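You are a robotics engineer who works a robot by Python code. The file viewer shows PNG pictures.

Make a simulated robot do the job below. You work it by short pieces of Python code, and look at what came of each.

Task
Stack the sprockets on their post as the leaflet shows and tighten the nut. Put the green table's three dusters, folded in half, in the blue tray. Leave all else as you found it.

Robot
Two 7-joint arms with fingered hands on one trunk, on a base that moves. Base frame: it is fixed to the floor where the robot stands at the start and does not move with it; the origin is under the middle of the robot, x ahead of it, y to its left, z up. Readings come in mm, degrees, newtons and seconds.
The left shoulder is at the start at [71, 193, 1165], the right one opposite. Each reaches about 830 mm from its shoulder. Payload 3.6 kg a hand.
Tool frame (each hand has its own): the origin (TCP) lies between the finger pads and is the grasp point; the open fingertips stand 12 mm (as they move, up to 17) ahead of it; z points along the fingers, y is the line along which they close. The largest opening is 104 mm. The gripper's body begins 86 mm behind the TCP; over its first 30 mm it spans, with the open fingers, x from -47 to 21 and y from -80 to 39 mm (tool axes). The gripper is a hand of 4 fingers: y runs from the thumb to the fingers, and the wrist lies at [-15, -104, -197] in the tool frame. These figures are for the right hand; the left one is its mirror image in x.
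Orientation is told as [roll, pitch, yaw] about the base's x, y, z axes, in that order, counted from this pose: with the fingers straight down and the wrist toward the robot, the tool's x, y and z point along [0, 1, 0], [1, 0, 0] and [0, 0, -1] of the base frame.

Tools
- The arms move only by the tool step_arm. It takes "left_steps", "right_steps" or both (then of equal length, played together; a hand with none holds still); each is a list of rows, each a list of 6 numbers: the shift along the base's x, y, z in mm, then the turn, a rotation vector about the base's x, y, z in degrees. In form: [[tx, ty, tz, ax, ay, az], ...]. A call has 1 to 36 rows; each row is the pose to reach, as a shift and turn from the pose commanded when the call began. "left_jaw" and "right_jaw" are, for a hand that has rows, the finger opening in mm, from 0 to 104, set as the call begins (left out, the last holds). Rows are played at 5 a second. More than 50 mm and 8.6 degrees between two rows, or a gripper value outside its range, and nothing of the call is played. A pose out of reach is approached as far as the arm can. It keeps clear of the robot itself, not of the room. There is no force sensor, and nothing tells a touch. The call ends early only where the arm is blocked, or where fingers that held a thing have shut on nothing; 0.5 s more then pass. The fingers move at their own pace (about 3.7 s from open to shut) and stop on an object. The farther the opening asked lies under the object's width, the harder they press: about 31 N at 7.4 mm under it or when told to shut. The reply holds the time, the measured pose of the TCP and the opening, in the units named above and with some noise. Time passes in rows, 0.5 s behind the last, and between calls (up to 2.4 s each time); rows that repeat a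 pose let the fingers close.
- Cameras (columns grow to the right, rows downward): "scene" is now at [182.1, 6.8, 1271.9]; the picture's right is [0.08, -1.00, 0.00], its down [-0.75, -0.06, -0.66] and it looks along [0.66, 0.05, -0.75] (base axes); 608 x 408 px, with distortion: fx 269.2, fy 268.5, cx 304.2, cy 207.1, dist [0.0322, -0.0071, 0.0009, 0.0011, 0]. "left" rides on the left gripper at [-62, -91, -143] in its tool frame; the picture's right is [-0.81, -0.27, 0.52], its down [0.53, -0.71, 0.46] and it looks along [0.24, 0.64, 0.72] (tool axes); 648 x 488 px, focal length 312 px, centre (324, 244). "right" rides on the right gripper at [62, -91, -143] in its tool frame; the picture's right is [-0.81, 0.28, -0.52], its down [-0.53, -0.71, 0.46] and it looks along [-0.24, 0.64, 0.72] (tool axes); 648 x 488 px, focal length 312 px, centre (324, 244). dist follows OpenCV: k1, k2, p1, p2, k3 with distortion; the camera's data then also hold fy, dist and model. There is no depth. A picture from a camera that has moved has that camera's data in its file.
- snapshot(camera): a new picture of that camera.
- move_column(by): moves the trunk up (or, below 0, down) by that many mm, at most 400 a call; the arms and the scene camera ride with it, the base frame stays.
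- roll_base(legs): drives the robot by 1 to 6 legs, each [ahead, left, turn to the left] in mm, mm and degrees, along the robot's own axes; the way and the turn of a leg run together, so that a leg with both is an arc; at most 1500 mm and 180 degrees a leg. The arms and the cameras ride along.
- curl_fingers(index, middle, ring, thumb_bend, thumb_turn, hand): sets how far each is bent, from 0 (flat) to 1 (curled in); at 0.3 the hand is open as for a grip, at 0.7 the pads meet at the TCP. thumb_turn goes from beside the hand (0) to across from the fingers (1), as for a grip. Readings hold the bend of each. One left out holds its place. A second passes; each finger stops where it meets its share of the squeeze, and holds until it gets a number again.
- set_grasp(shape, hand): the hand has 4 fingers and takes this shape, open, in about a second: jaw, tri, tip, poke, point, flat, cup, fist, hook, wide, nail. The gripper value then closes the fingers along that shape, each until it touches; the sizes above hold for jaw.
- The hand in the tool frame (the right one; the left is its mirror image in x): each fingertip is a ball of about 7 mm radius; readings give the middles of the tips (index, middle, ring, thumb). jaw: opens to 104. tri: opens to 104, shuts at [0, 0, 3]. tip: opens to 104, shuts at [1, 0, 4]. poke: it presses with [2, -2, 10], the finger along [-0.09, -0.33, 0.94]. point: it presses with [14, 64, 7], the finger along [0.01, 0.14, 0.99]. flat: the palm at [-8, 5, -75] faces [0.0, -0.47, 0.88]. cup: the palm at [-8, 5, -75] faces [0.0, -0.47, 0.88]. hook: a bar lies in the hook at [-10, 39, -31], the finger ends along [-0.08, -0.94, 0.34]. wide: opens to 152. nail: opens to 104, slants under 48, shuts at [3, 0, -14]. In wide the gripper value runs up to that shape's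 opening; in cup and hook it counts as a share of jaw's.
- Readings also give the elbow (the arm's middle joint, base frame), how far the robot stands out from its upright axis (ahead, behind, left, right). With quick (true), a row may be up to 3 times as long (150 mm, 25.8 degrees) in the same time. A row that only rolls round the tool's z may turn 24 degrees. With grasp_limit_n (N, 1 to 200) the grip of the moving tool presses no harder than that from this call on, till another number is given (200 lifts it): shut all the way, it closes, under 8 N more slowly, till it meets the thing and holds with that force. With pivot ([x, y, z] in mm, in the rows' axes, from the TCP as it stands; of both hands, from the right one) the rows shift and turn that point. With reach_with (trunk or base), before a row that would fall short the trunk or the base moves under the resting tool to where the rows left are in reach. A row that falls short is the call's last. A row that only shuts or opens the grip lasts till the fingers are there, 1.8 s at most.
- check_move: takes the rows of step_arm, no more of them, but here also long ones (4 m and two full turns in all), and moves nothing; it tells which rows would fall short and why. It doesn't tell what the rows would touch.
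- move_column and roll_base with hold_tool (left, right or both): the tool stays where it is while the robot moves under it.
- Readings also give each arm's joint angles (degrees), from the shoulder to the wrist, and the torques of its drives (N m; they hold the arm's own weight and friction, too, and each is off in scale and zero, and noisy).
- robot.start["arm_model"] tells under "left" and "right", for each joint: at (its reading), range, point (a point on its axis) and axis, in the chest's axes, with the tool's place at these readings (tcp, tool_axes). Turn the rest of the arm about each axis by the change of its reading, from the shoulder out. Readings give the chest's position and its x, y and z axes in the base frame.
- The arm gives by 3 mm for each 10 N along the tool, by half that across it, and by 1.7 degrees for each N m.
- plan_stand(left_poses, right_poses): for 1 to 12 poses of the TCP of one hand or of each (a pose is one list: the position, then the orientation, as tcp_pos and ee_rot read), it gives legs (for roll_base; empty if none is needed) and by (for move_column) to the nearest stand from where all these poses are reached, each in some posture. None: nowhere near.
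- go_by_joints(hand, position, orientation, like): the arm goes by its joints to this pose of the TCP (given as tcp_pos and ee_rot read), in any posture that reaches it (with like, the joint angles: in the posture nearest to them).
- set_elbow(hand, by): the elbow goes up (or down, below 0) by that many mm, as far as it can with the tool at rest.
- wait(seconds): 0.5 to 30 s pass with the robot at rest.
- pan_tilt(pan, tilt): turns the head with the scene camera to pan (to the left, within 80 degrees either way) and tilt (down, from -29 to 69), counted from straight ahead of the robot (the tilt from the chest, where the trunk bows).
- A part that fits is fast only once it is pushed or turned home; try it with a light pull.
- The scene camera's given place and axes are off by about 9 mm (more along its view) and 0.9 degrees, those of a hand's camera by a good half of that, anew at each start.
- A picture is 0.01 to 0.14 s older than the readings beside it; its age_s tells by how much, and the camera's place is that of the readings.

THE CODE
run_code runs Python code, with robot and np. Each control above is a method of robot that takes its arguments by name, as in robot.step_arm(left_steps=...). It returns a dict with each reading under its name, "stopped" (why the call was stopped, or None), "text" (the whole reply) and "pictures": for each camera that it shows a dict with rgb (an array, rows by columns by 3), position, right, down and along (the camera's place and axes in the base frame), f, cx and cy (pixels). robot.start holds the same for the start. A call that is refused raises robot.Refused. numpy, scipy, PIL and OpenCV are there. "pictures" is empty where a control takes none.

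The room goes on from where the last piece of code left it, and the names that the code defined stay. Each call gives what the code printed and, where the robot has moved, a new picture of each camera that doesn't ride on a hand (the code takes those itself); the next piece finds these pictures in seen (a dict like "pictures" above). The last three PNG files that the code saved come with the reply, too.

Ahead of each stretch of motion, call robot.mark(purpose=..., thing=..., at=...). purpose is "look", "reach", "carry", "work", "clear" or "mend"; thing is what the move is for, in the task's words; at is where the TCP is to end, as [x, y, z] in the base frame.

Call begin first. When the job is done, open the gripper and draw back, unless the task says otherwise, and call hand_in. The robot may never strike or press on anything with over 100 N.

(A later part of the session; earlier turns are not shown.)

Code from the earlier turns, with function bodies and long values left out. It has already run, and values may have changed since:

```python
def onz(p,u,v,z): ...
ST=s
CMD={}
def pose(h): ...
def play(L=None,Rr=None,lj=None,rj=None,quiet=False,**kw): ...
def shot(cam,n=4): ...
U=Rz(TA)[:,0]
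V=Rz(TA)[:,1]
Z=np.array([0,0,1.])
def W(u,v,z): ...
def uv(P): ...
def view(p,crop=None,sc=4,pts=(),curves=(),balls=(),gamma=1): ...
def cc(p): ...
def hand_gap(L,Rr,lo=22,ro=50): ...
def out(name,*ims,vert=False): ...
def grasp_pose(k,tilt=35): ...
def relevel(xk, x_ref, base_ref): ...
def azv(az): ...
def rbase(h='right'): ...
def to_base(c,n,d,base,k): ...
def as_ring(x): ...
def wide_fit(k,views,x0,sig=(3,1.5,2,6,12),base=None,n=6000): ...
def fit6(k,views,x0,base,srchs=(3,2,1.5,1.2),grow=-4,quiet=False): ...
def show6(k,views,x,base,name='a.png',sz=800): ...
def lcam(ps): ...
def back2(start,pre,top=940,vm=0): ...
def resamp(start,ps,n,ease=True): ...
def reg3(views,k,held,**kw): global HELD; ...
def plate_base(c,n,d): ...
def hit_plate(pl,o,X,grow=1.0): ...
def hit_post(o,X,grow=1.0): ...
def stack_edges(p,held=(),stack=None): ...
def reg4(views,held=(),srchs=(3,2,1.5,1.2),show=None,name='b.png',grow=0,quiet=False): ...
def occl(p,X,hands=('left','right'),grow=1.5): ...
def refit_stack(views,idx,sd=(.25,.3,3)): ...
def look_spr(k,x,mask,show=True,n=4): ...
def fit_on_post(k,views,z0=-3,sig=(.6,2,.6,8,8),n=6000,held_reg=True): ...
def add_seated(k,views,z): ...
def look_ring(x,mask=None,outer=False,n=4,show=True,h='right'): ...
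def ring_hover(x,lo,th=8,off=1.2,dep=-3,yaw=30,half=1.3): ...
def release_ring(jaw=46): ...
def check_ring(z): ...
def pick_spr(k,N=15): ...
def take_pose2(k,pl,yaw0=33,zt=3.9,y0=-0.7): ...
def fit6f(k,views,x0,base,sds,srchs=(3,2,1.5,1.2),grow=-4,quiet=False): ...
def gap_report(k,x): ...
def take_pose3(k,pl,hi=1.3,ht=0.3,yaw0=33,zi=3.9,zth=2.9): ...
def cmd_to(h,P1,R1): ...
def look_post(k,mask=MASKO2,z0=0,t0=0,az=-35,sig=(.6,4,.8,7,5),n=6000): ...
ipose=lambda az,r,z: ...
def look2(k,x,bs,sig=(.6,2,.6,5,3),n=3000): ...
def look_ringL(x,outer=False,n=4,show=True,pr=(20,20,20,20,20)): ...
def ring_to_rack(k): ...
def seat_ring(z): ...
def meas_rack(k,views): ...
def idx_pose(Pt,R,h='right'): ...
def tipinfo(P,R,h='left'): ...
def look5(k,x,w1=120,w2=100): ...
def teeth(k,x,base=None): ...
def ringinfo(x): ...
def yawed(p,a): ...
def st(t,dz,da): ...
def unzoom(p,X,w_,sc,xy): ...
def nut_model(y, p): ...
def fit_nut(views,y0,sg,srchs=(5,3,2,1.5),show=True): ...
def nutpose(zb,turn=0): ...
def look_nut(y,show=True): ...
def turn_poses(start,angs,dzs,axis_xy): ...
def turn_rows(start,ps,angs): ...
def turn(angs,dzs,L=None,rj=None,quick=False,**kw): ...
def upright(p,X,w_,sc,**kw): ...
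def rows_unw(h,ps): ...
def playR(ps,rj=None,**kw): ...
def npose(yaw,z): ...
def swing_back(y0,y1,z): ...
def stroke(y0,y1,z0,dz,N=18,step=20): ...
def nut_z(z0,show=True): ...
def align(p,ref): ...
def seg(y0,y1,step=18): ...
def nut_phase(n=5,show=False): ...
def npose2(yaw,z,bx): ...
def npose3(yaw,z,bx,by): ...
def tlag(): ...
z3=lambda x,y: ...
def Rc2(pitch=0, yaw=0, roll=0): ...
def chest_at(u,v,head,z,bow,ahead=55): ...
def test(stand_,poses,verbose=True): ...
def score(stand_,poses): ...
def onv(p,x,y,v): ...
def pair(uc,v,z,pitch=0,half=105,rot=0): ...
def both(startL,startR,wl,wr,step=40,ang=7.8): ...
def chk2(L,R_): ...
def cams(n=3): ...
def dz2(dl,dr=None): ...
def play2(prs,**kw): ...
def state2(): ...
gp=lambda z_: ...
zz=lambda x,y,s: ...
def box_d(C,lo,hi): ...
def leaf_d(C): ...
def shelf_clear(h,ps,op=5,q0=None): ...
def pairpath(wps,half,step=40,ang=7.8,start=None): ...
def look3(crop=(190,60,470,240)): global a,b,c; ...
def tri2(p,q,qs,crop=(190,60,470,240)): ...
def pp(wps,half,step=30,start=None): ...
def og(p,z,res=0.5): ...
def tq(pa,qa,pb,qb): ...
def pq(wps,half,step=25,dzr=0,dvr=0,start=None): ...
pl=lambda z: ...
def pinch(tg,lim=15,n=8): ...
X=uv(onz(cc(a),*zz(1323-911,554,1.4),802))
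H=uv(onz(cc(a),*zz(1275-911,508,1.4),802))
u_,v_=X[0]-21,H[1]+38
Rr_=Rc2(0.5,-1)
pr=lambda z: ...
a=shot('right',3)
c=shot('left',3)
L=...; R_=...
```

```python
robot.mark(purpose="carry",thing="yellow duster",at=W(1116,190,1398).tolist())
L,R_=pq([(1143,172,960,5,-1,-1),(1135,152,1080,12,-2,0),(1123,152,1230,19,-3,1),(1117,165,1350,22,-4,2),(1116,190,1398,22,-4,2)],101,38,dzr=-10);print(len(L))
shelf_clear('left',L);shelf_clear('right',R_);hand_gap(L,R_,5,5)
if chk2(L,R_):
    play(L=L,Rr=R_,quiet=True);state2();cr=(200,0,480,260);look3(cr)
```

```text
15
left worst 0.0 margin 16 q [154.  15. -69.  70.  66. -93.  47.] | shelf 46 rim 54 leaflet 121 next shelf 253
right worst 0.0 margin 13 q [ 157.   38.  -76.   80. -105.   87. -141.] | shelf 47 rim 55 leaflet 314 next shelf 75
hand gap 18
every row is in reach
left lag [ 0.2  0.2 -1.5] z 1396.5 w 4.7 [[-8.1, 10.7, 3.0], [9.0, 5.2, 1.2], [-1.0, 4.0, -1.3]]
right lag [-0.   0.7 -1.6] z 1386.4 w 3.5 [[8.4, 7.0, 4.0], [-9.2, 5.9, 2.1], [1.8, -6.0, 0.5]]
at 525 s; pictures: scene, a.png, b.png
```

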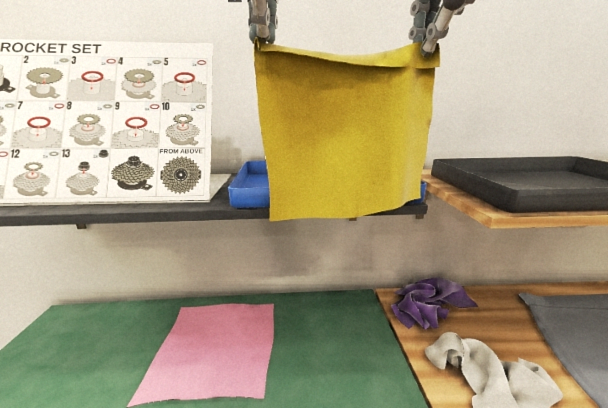

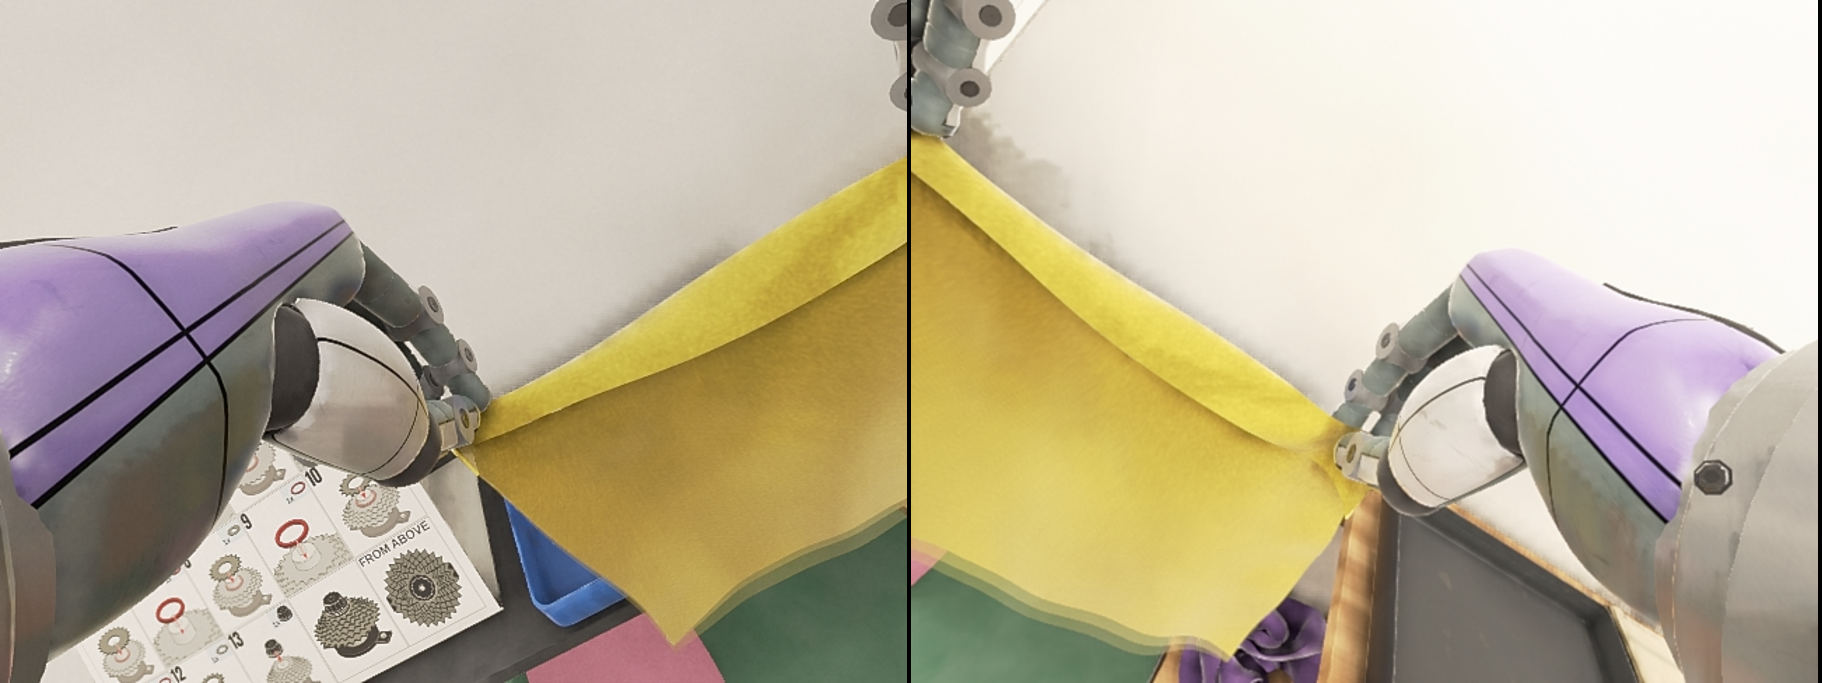

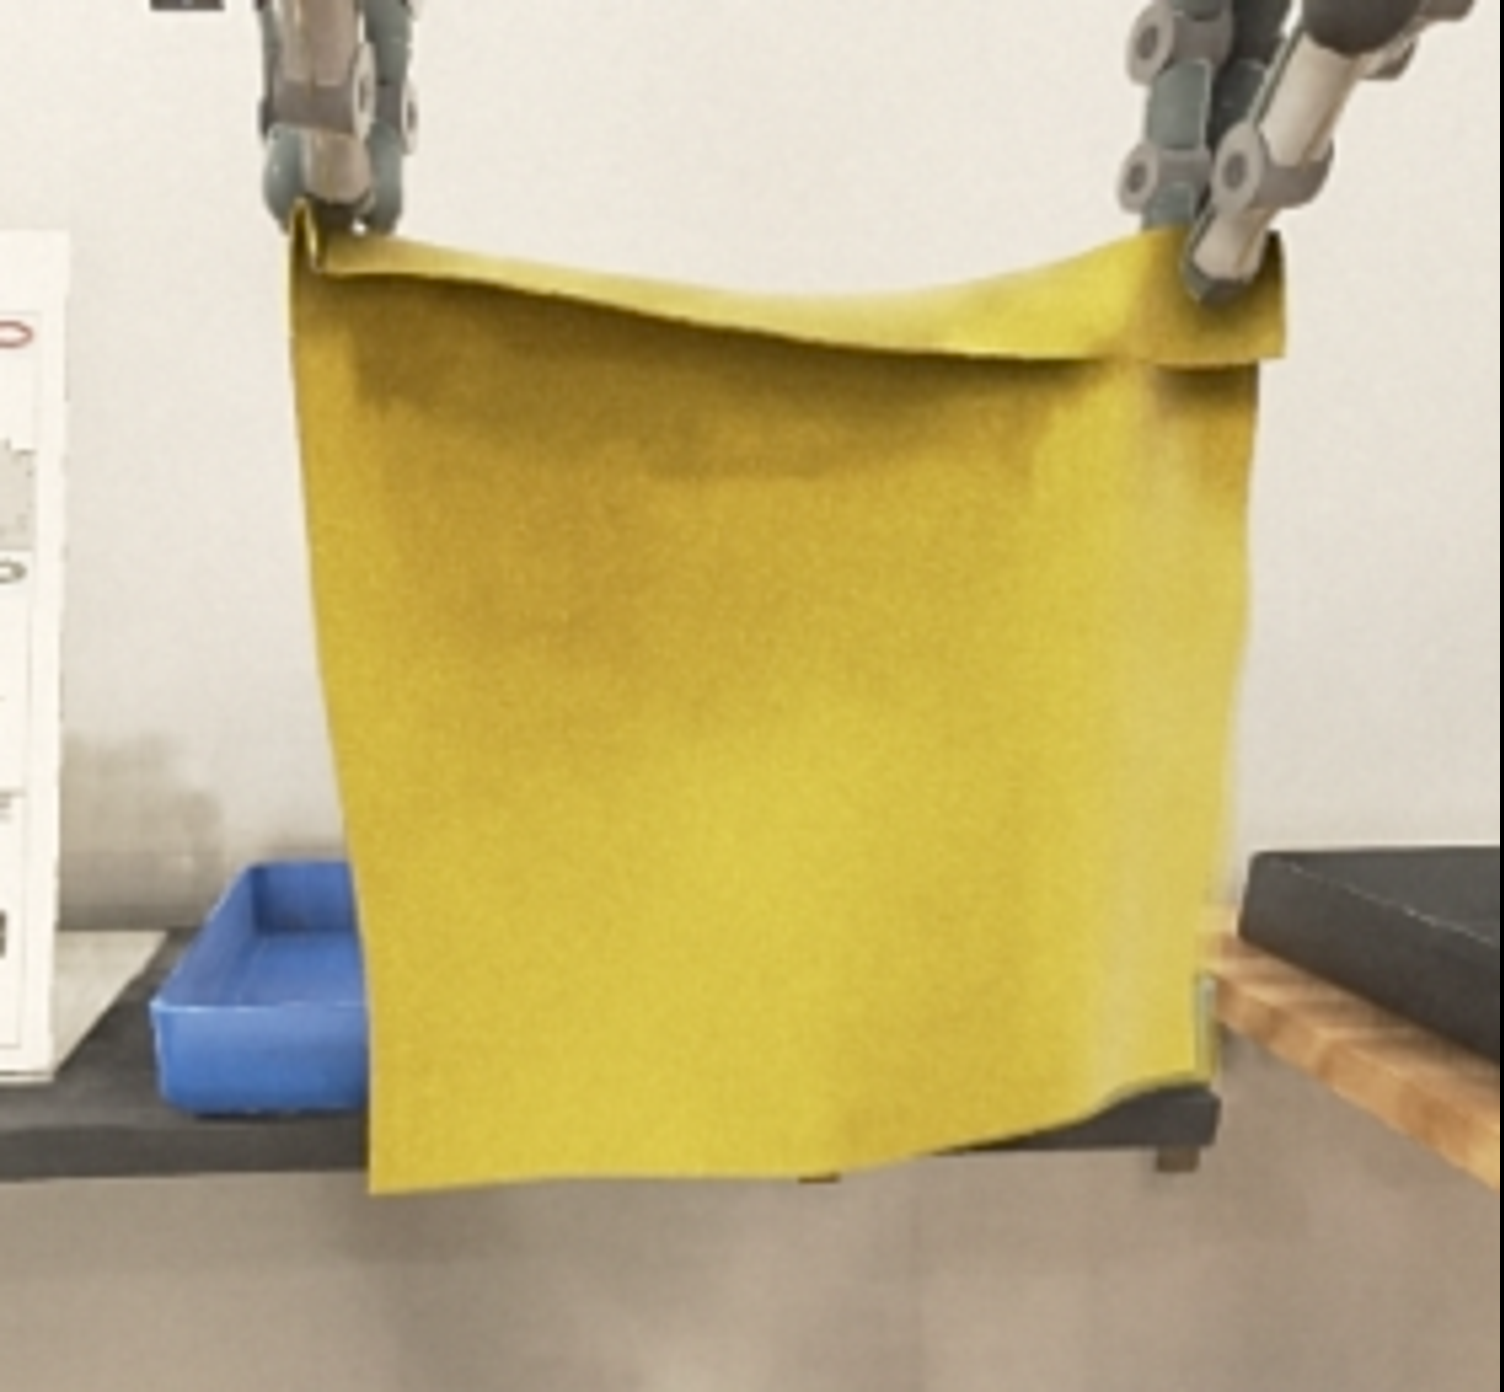

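```python
for k in range(4): cams(3)
look3(cr);print(uv(pose('left')[0]).round(0),uv(pose('right')[0]).round(0))
```

```text
[1015.  190. 1396.] [1217.  191. 1386.]
at 528 s; pictures: a.png, b.png
```

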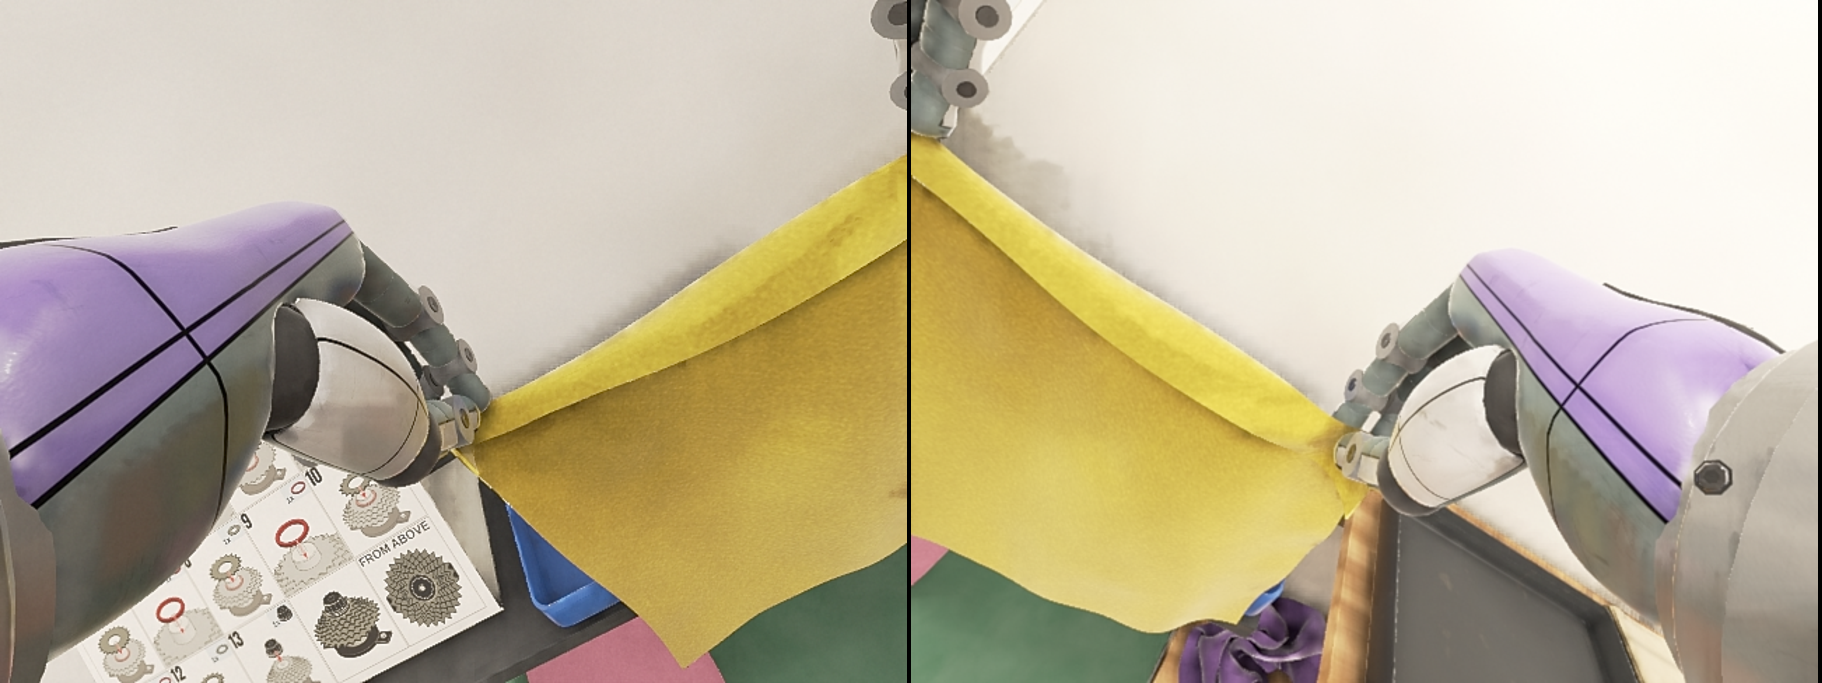

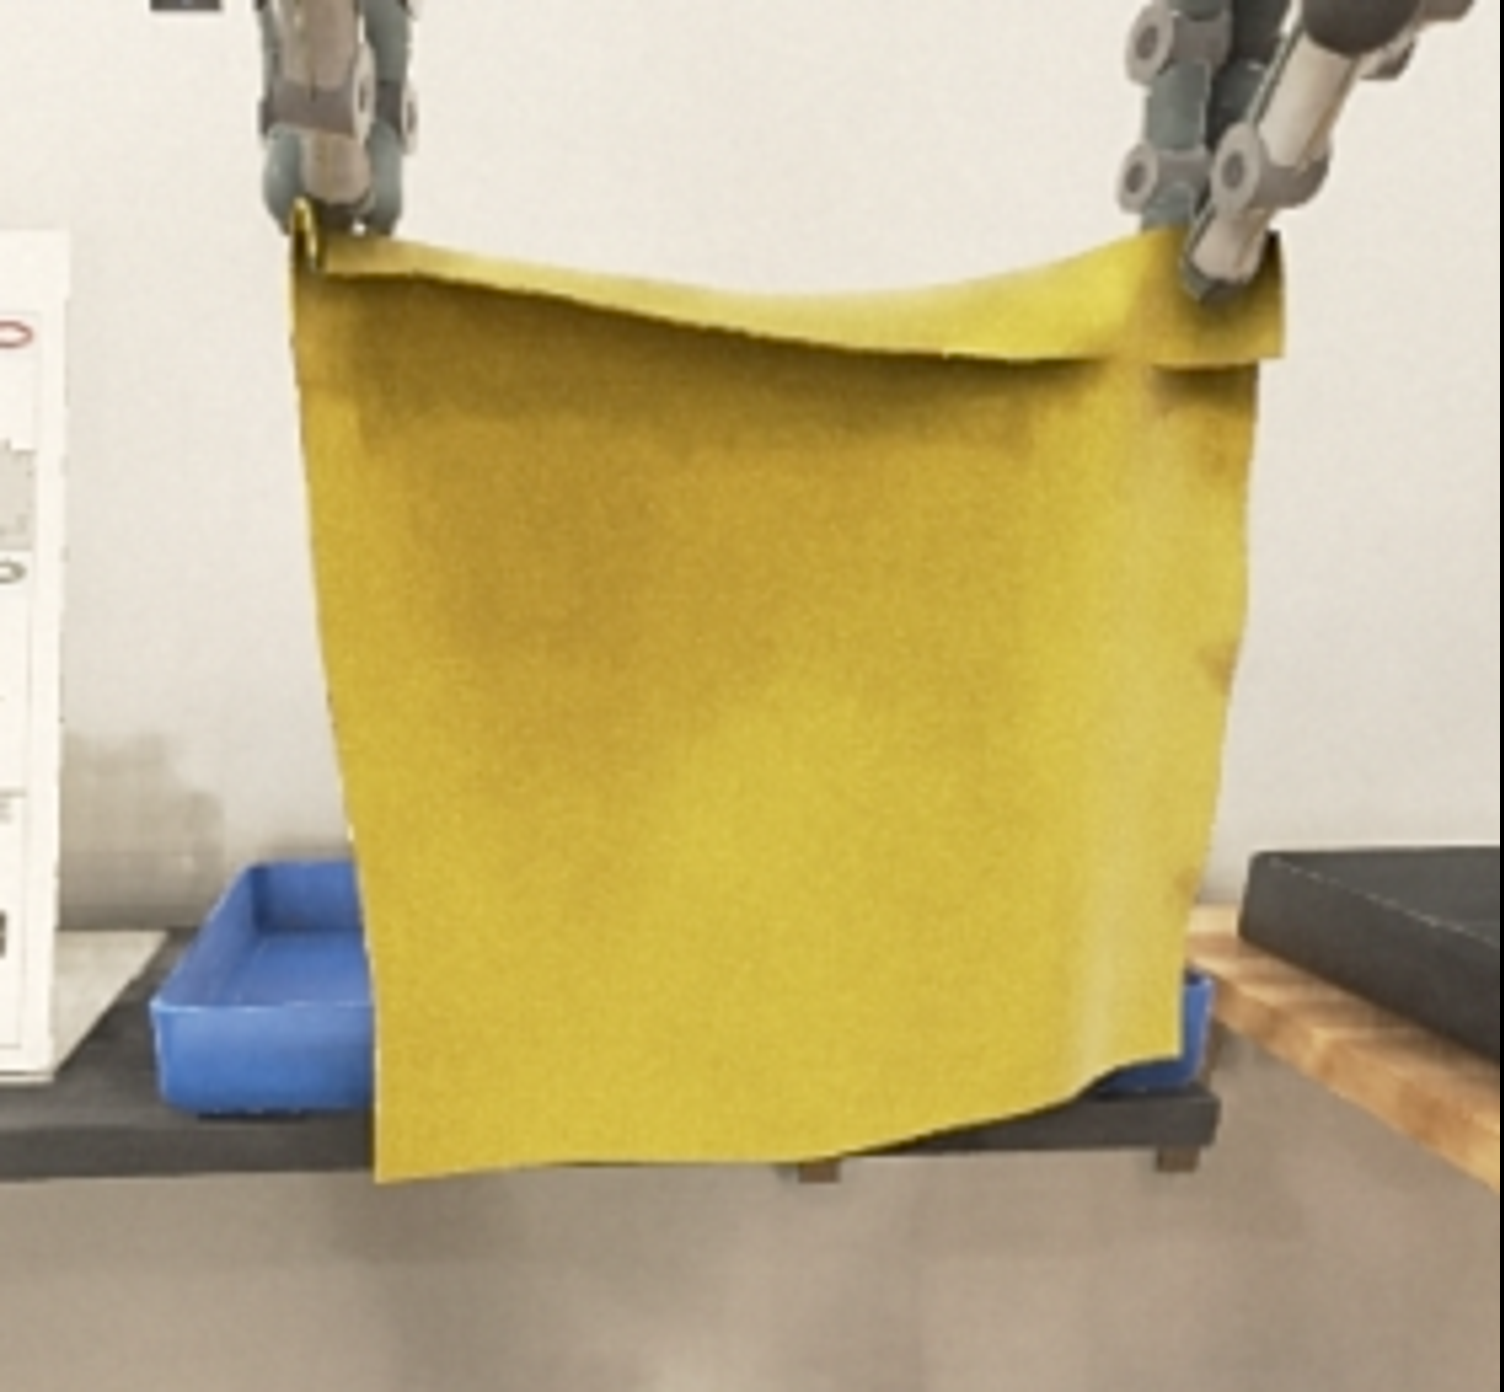

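```python
tri2(c,(686,667),(377,1184),cr);tri2(a,(1238-911,624),(1180,1055),cr);tri2(c,(476,478),(322,270),cr);tri2(a,(1343-911,522),(1283,356),cr)
```

```text
[1015.  186. 1157.] [0.9, 0.9]
[1257.  217. 1178.] [0.6, 0.6]
[1012.  179. 1378.] [1.9, 1.9]
[1228.  171. 1361.] [0.0, 0.0]
at 528 s; pictures: none, as the robot has not moved
```

```python
robot.mark(purpose="carry",thing="yellow duster",at=W(1110,300,1400).tolist())
L,R_=pq([(1112,228,1432,25,-5,2),(1110,272,1436,29,-5,2),(1110,284,1418,28,-5,2),(1110,300,1400,27,-5,2)],108,16,dzr=-24);print(len(L))
shelf_clear('left',L);shelf_clear('right',R_)
if chk2(L,R_):
    play(L=L,Rr=R_,quiet=True);state2();cr=(200,20,480,230);look3(cr)
```

```text
10
left worst 0.0 margin 14 q [151.   6. -70.  42.  61. -75.  31.] | shelf 225 rim 197 leaflet 58 next shelf 365
right worst 0.0 margin 13 q [ 150.   29.  -78.   59. -110.   72. -151.] | shelf 201 rim 173 leaflet 284 next shelf 185
every row is in reach
left lag [ 1.5 -0.1 -1.7] z 1398.3 w 4.7 [[-8.1, 10.7, 3.0], [9.0, 6.3, 0.9], [-1.9, 3.7, -1.2]]
right lag [-1.2  1.8 -0.9] z 1375.1 w 3.1 [[8.4, 7.0, 4.0], [-9.2, 5.9, 2.1], [1.8, -6.0, 0.5]]
at 530 s; pictures: scene, a.png, b.png
```

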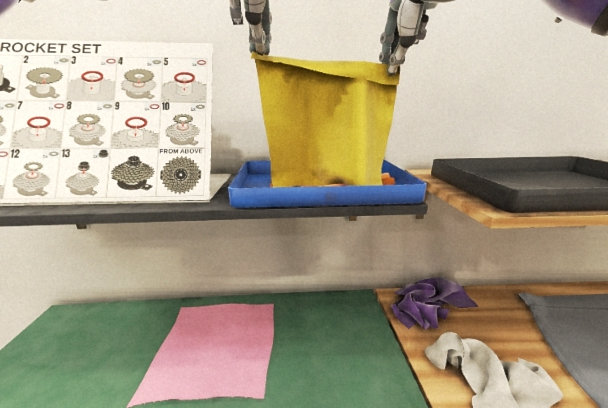

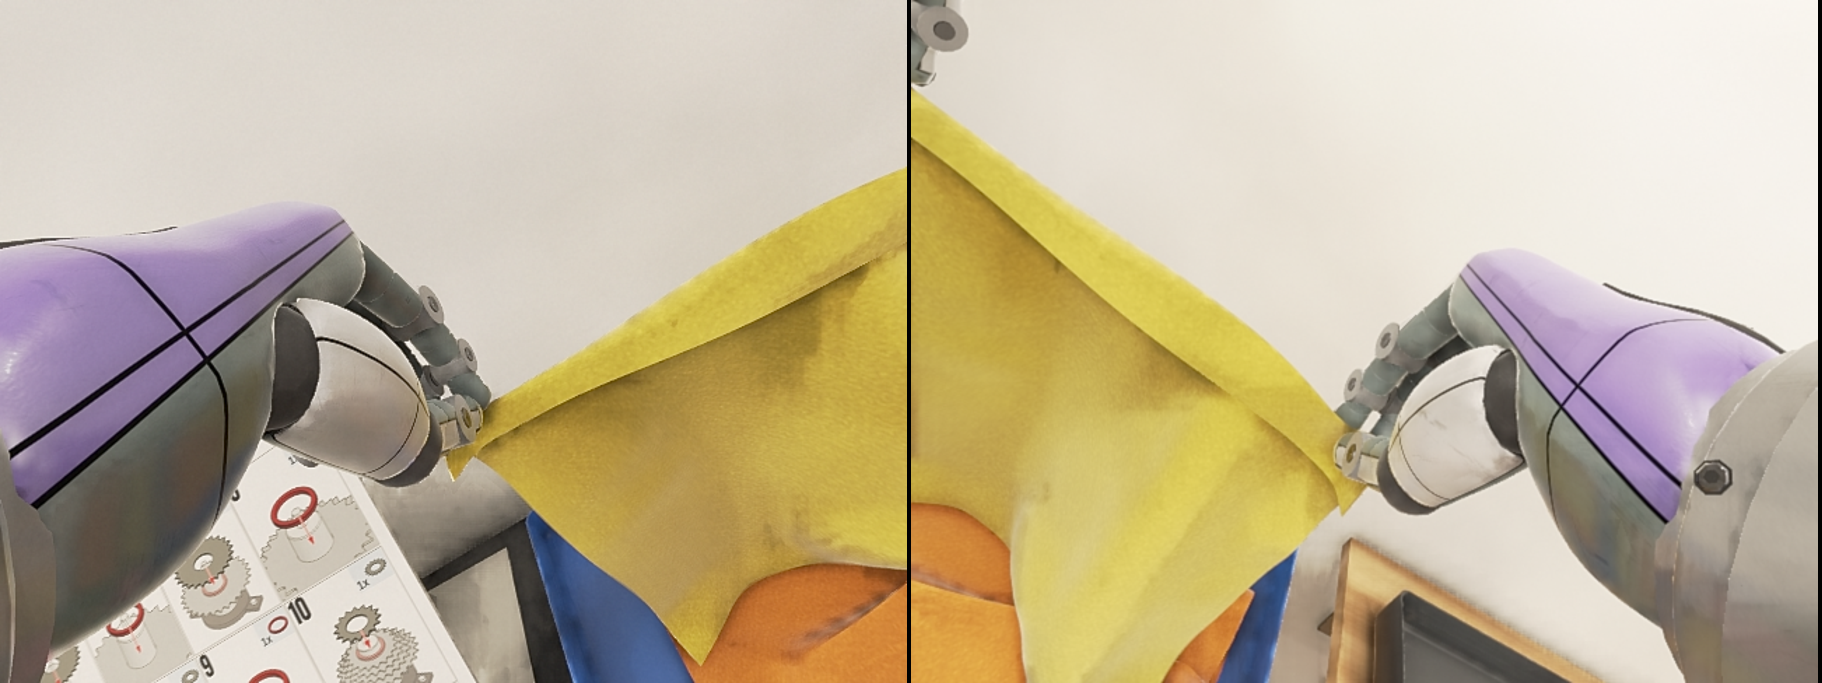

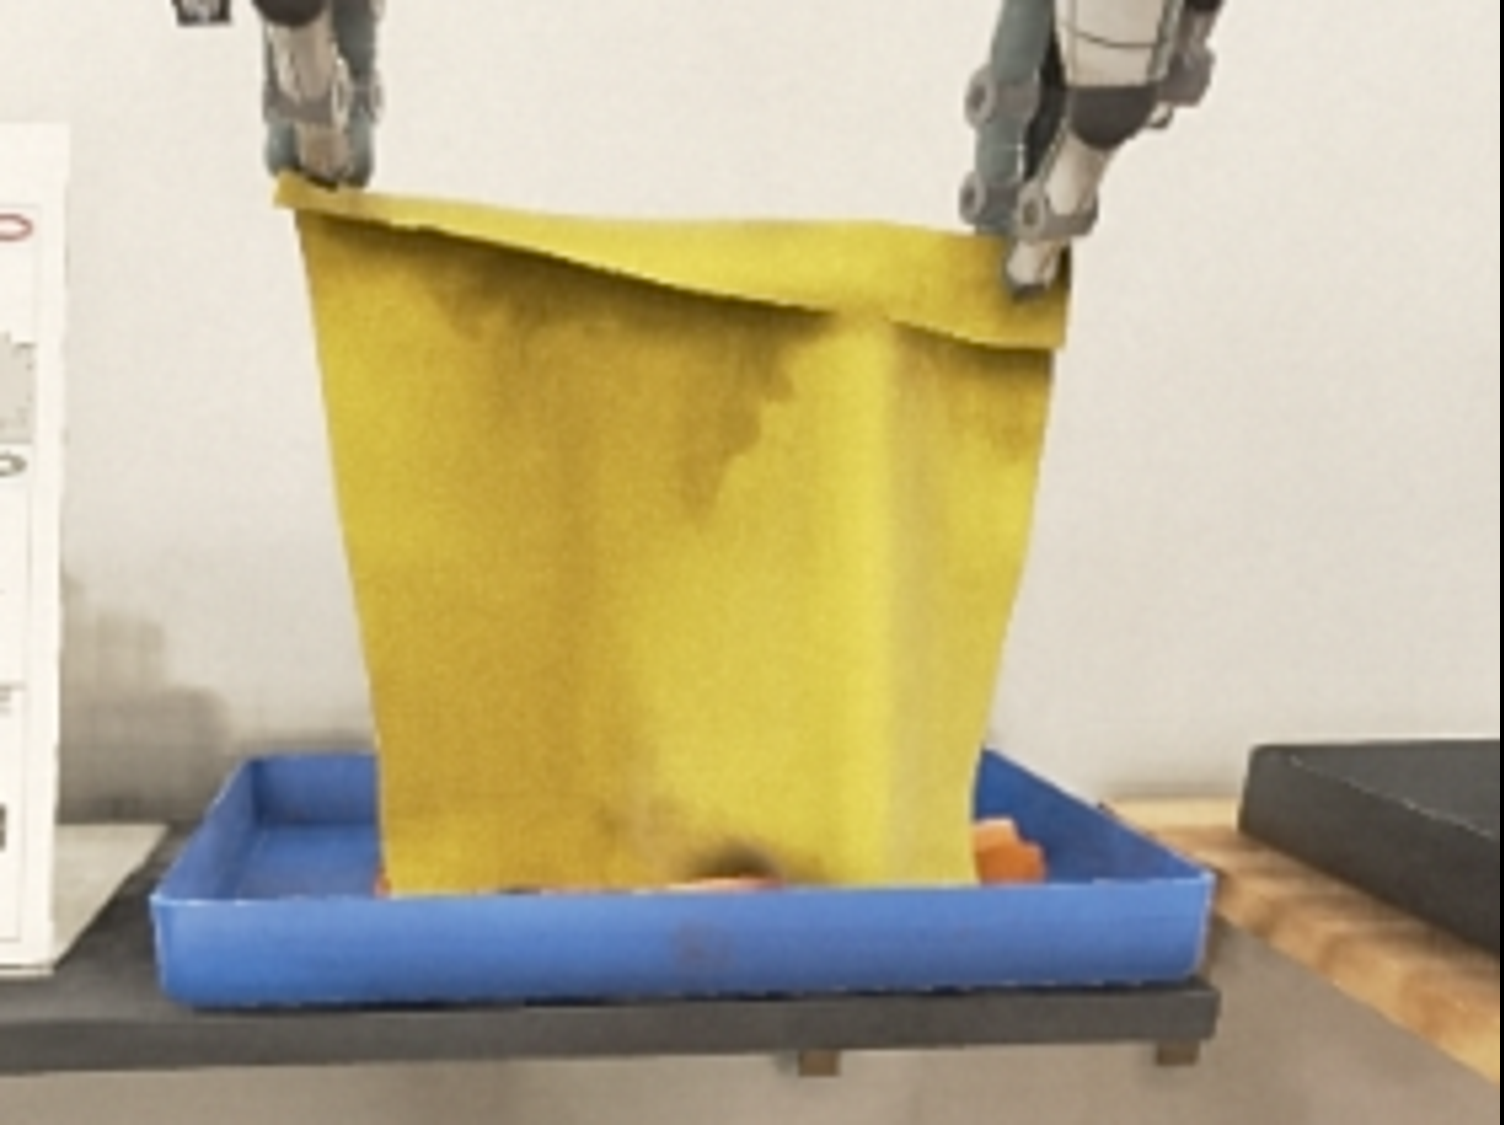

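```python
robot.mark(purpose="mend",thing="yellow duster",at=W(1110,200,1385).tolist())
L,R_=pq([(1110,280,1436,29,-5,2),(1110,215,1438,25,-5,2),(1110,185,1415,22,-5,2),(1110,198,1385,20,-5,2)],106,16,dzr=-22);print(len(L))
if chk2(L,R_):
    play(L=L,Rr=R_,quiet=True);state2()
    for k in range(3): cams(3)
    cr=(200,20,480,250);look3(cr)
```

```text
12
every row is in reach
left lag [ 0.1  0.5 -2.1] z 1382.9 w 4.7 [[-8.1, 10.7, 3.0], [9.5, 5.0, 0.1], [-1.9, 3.7, -1.2]]
right lag [-0.3  0.7 -1.9] z 1361.1 w 3.1 [[8.4, 7.0, 4.0], [-9.2, 5.9, 2.1], [1.8, -6.0, 0.5]]
at 536 s; pictures: scene, a.png, b.png
```

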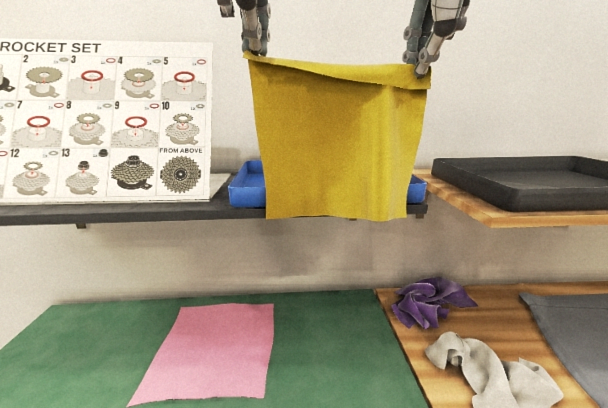

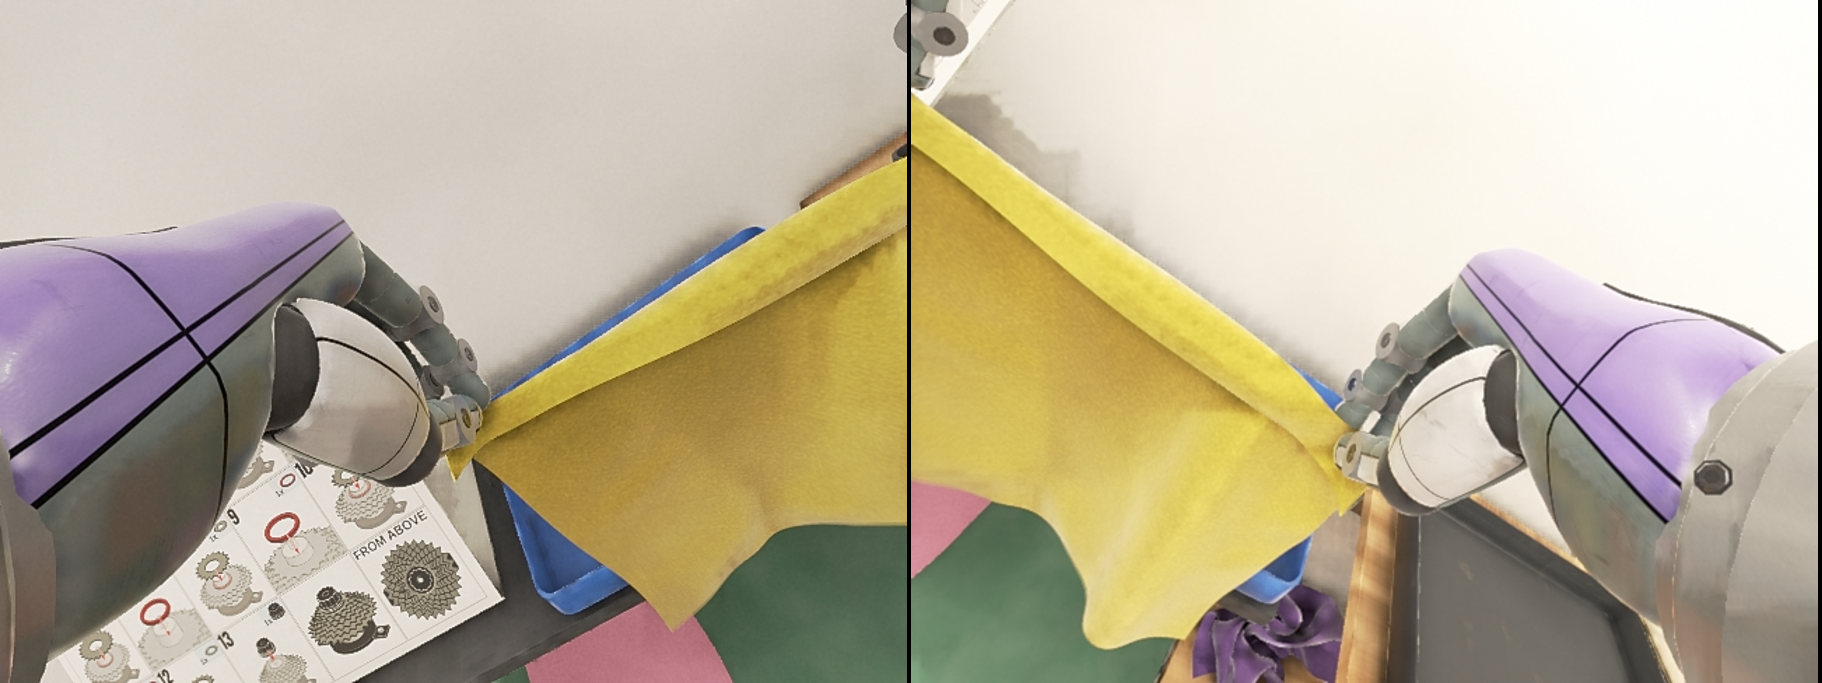

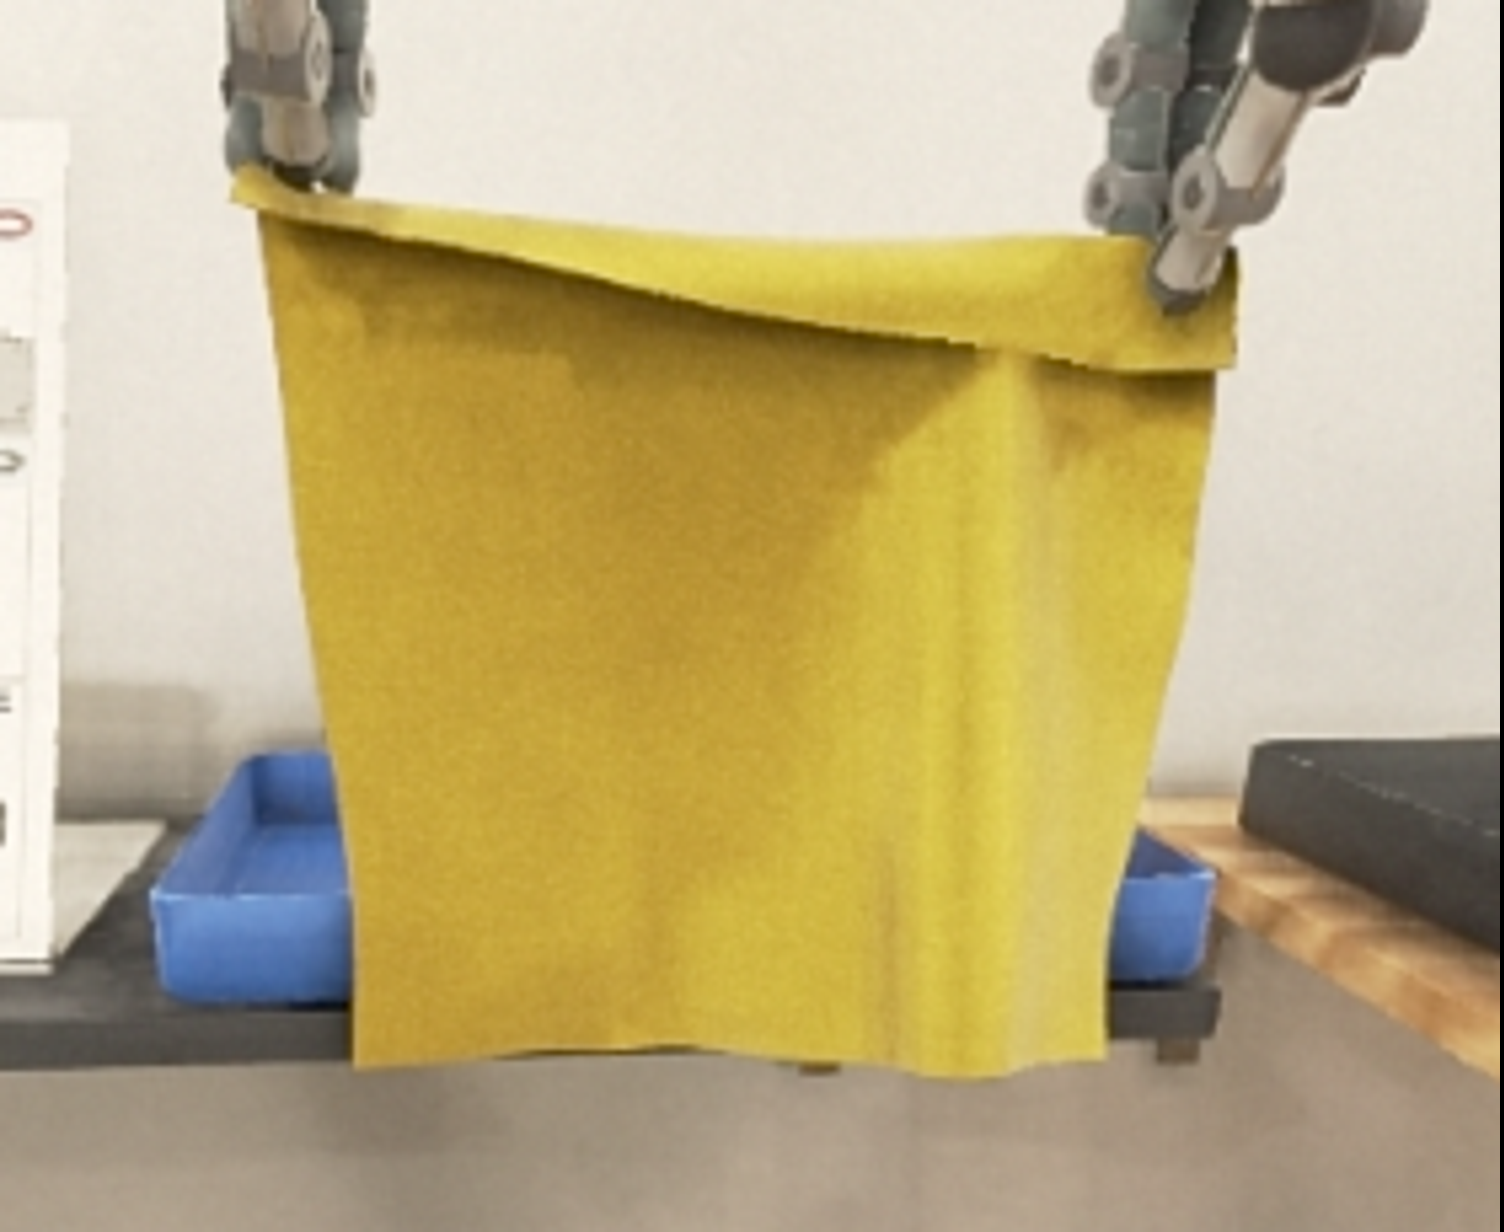

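```python
sg=1 if Rc2(0,0,8)[:,2]@U>0 else -1;print(sg)
def pr2(wps,half,step=16,dzr=0,dvr=0,rl=0,rr=0,ang=7.5):
    wl=[];wr=[]
    for w in wps:
        l,r=pair(*w[:4],half)
        wl.append((l[0],Rc2(w[3],-5,-sg*rl)));wr.append((r[0]+dzr*Z+dvr*V,Rc2(w[3],2,sg*rr)))
    return both(CMD['left'],CMD['right'],wl,wr,step,ang)
robot.mark(purpose="mend",thing="yellow duster",at=W(1108,205,1350).tolist())
L,R_=pr2([(1108,205,1350,18)],104,10,dzr=-16,rr=8);print(len(L));hand_gap(L,R_,5,5)
if chk2(L,R_):
    play(L=L,Rr=R_,quiet=True);state2()
    for k in range(2): cams(3)
    cr=(200,40,480,270);look3(cr)
```

```text
-1
4
hand gap 29
every row is in reach
left lag [ 0.2 -0.2 -1.4] z 1348.6 w 4.7 [[-8.1, 10.7, 3.0], [9.5, 5.0, 0.1], [-1.9, 3.7, -1.2]]
right lag [ 0.5  1.4 -2.1] z 1331.9 w 3.1 [[8.4, 7.0, 4.0], [-9.2, 5.9, 2.1], [1.8, -6.0, 0.5]]
at 537 s; pictures: scene, a.png, b.png
```

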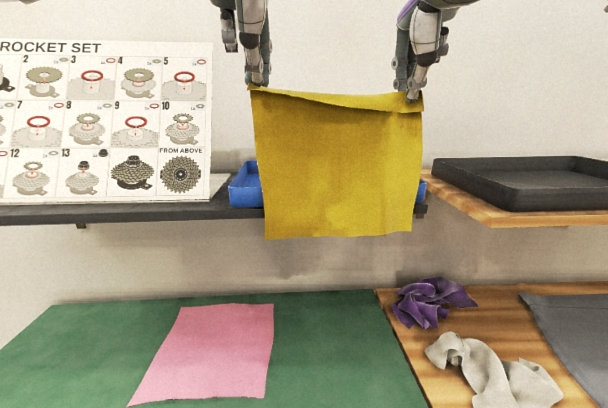

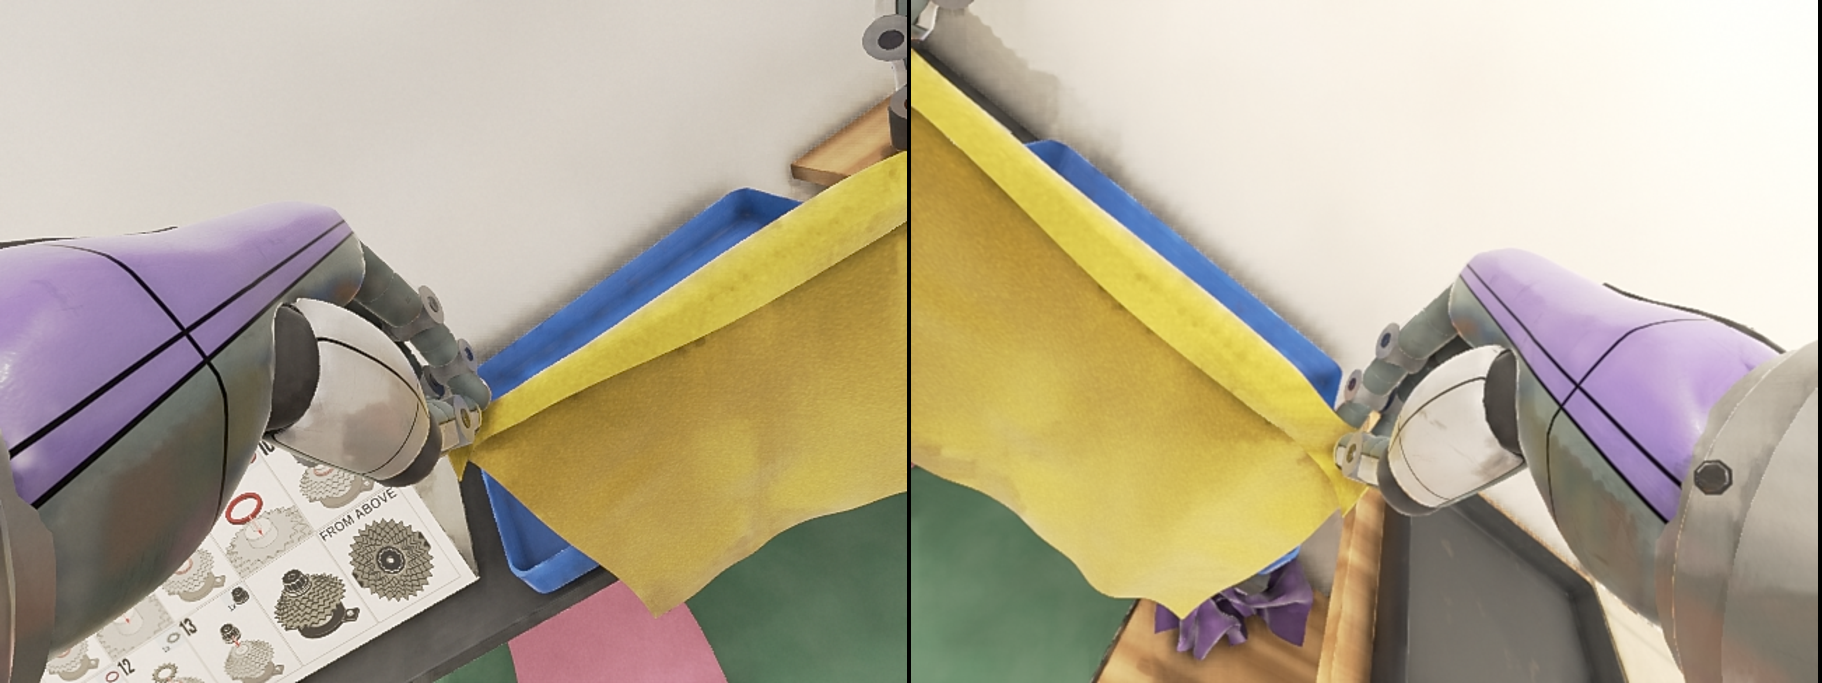

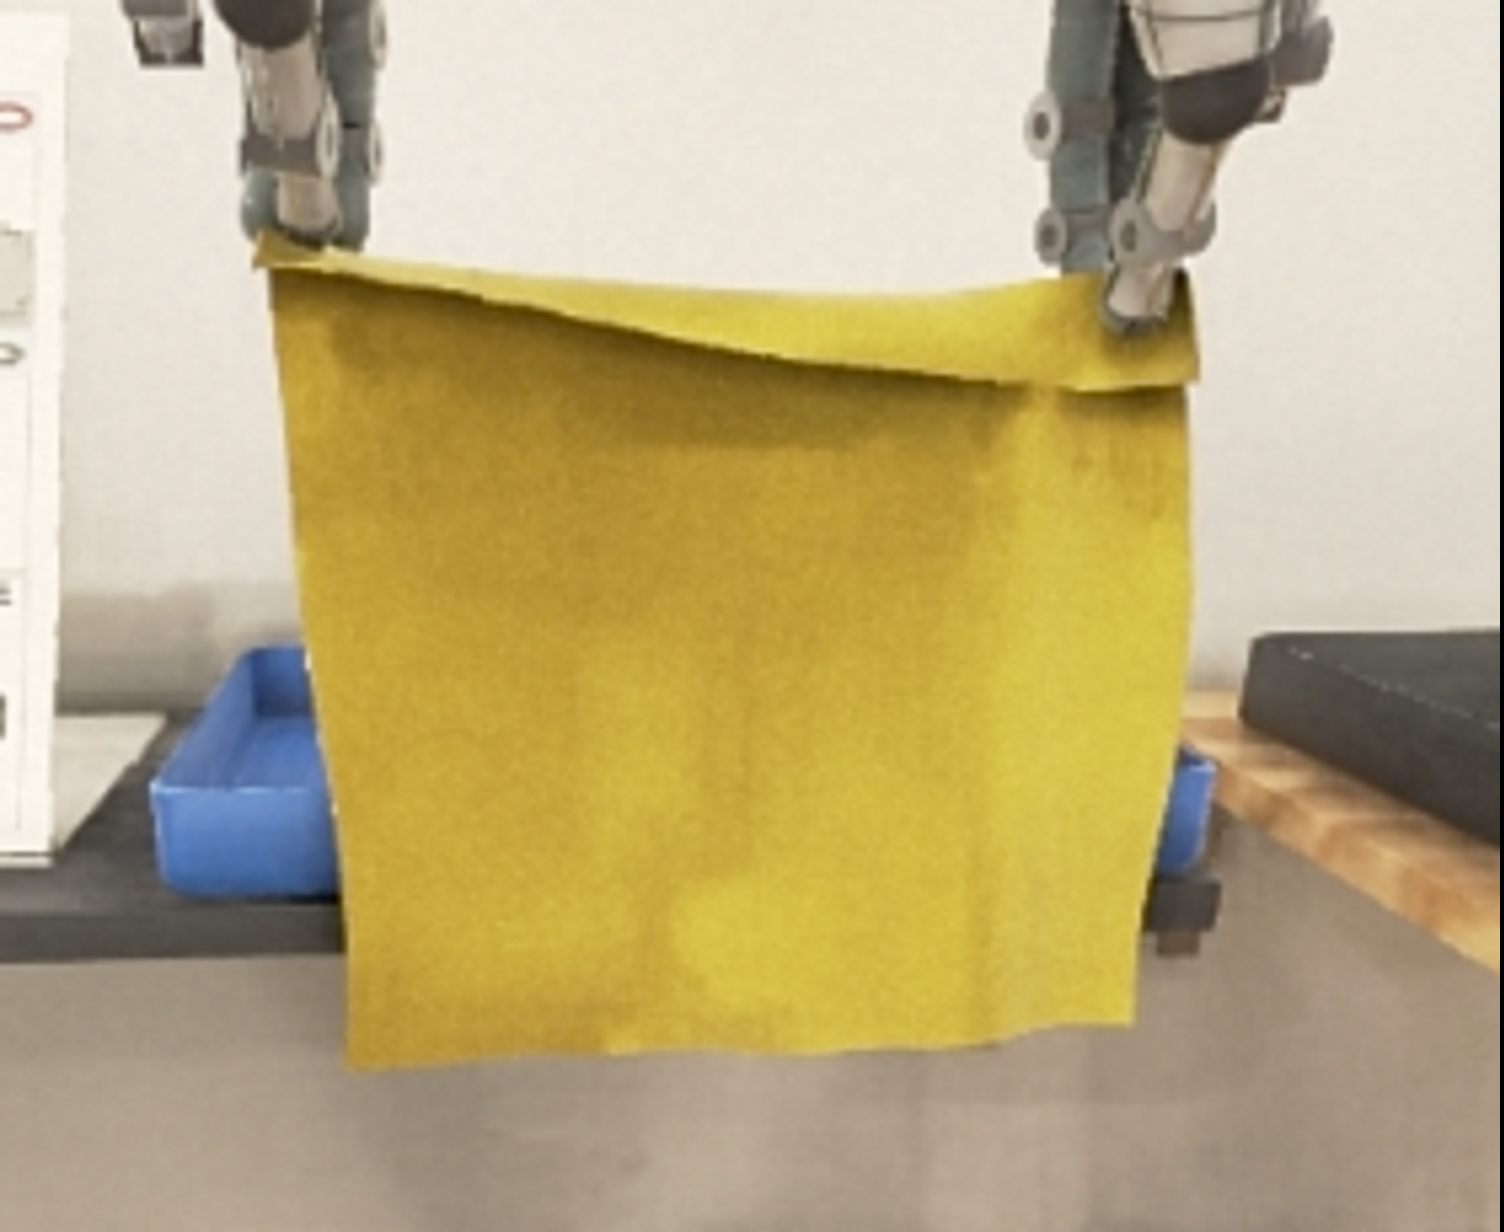

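```python
robot.mark(purpose="carry",thing="yellow duster",at=W(1108,372,1358).tolist())
L,R_=pr2([(1108,280,1357,24),(1108,340,1361,31),(1108,372,1358,36)],104,11,dzr=-17,rr=8);print(len(L));hand_gap(L,R_,5,5)
shelf_clear('left',L);shelf_clear('right',R_)
if chk2(L,R_):
    play(L=L,Rr=R_,quiet=True);state2();cr=(200,40,480,270);look3(cr)
```

```text
16
hand gap 29
left worst 0.0 margin 21 q [143.   5. -73.  39.  54. -58.  34.] | shelf 178 rim 145 leaflet 45 next shelf 322
right worst 0.1 margin 19 q [ 143.   23.  -80.   54. -127.   60. -146.] | shelf 162 rim 128 leaflet 222 next shelf 157
every row is in reach
left lag [ 0.4 -0.6 -1.6] z 1356.4 w 4.7 [[-8.1, 10.7, 3.0], [9.5, 5.0, 0.1], [-1.9, 3.7, -1.2]]
right lag [ 0.1  1.1 -2.1] z 1338.9 w 3.1 [[8.4, 7.0, 4.0], [-9.2, 5.9, 2.1], [1.8, -6.0, 0.5]]
at 542 s; pictures: scene, a.png, b.png
```

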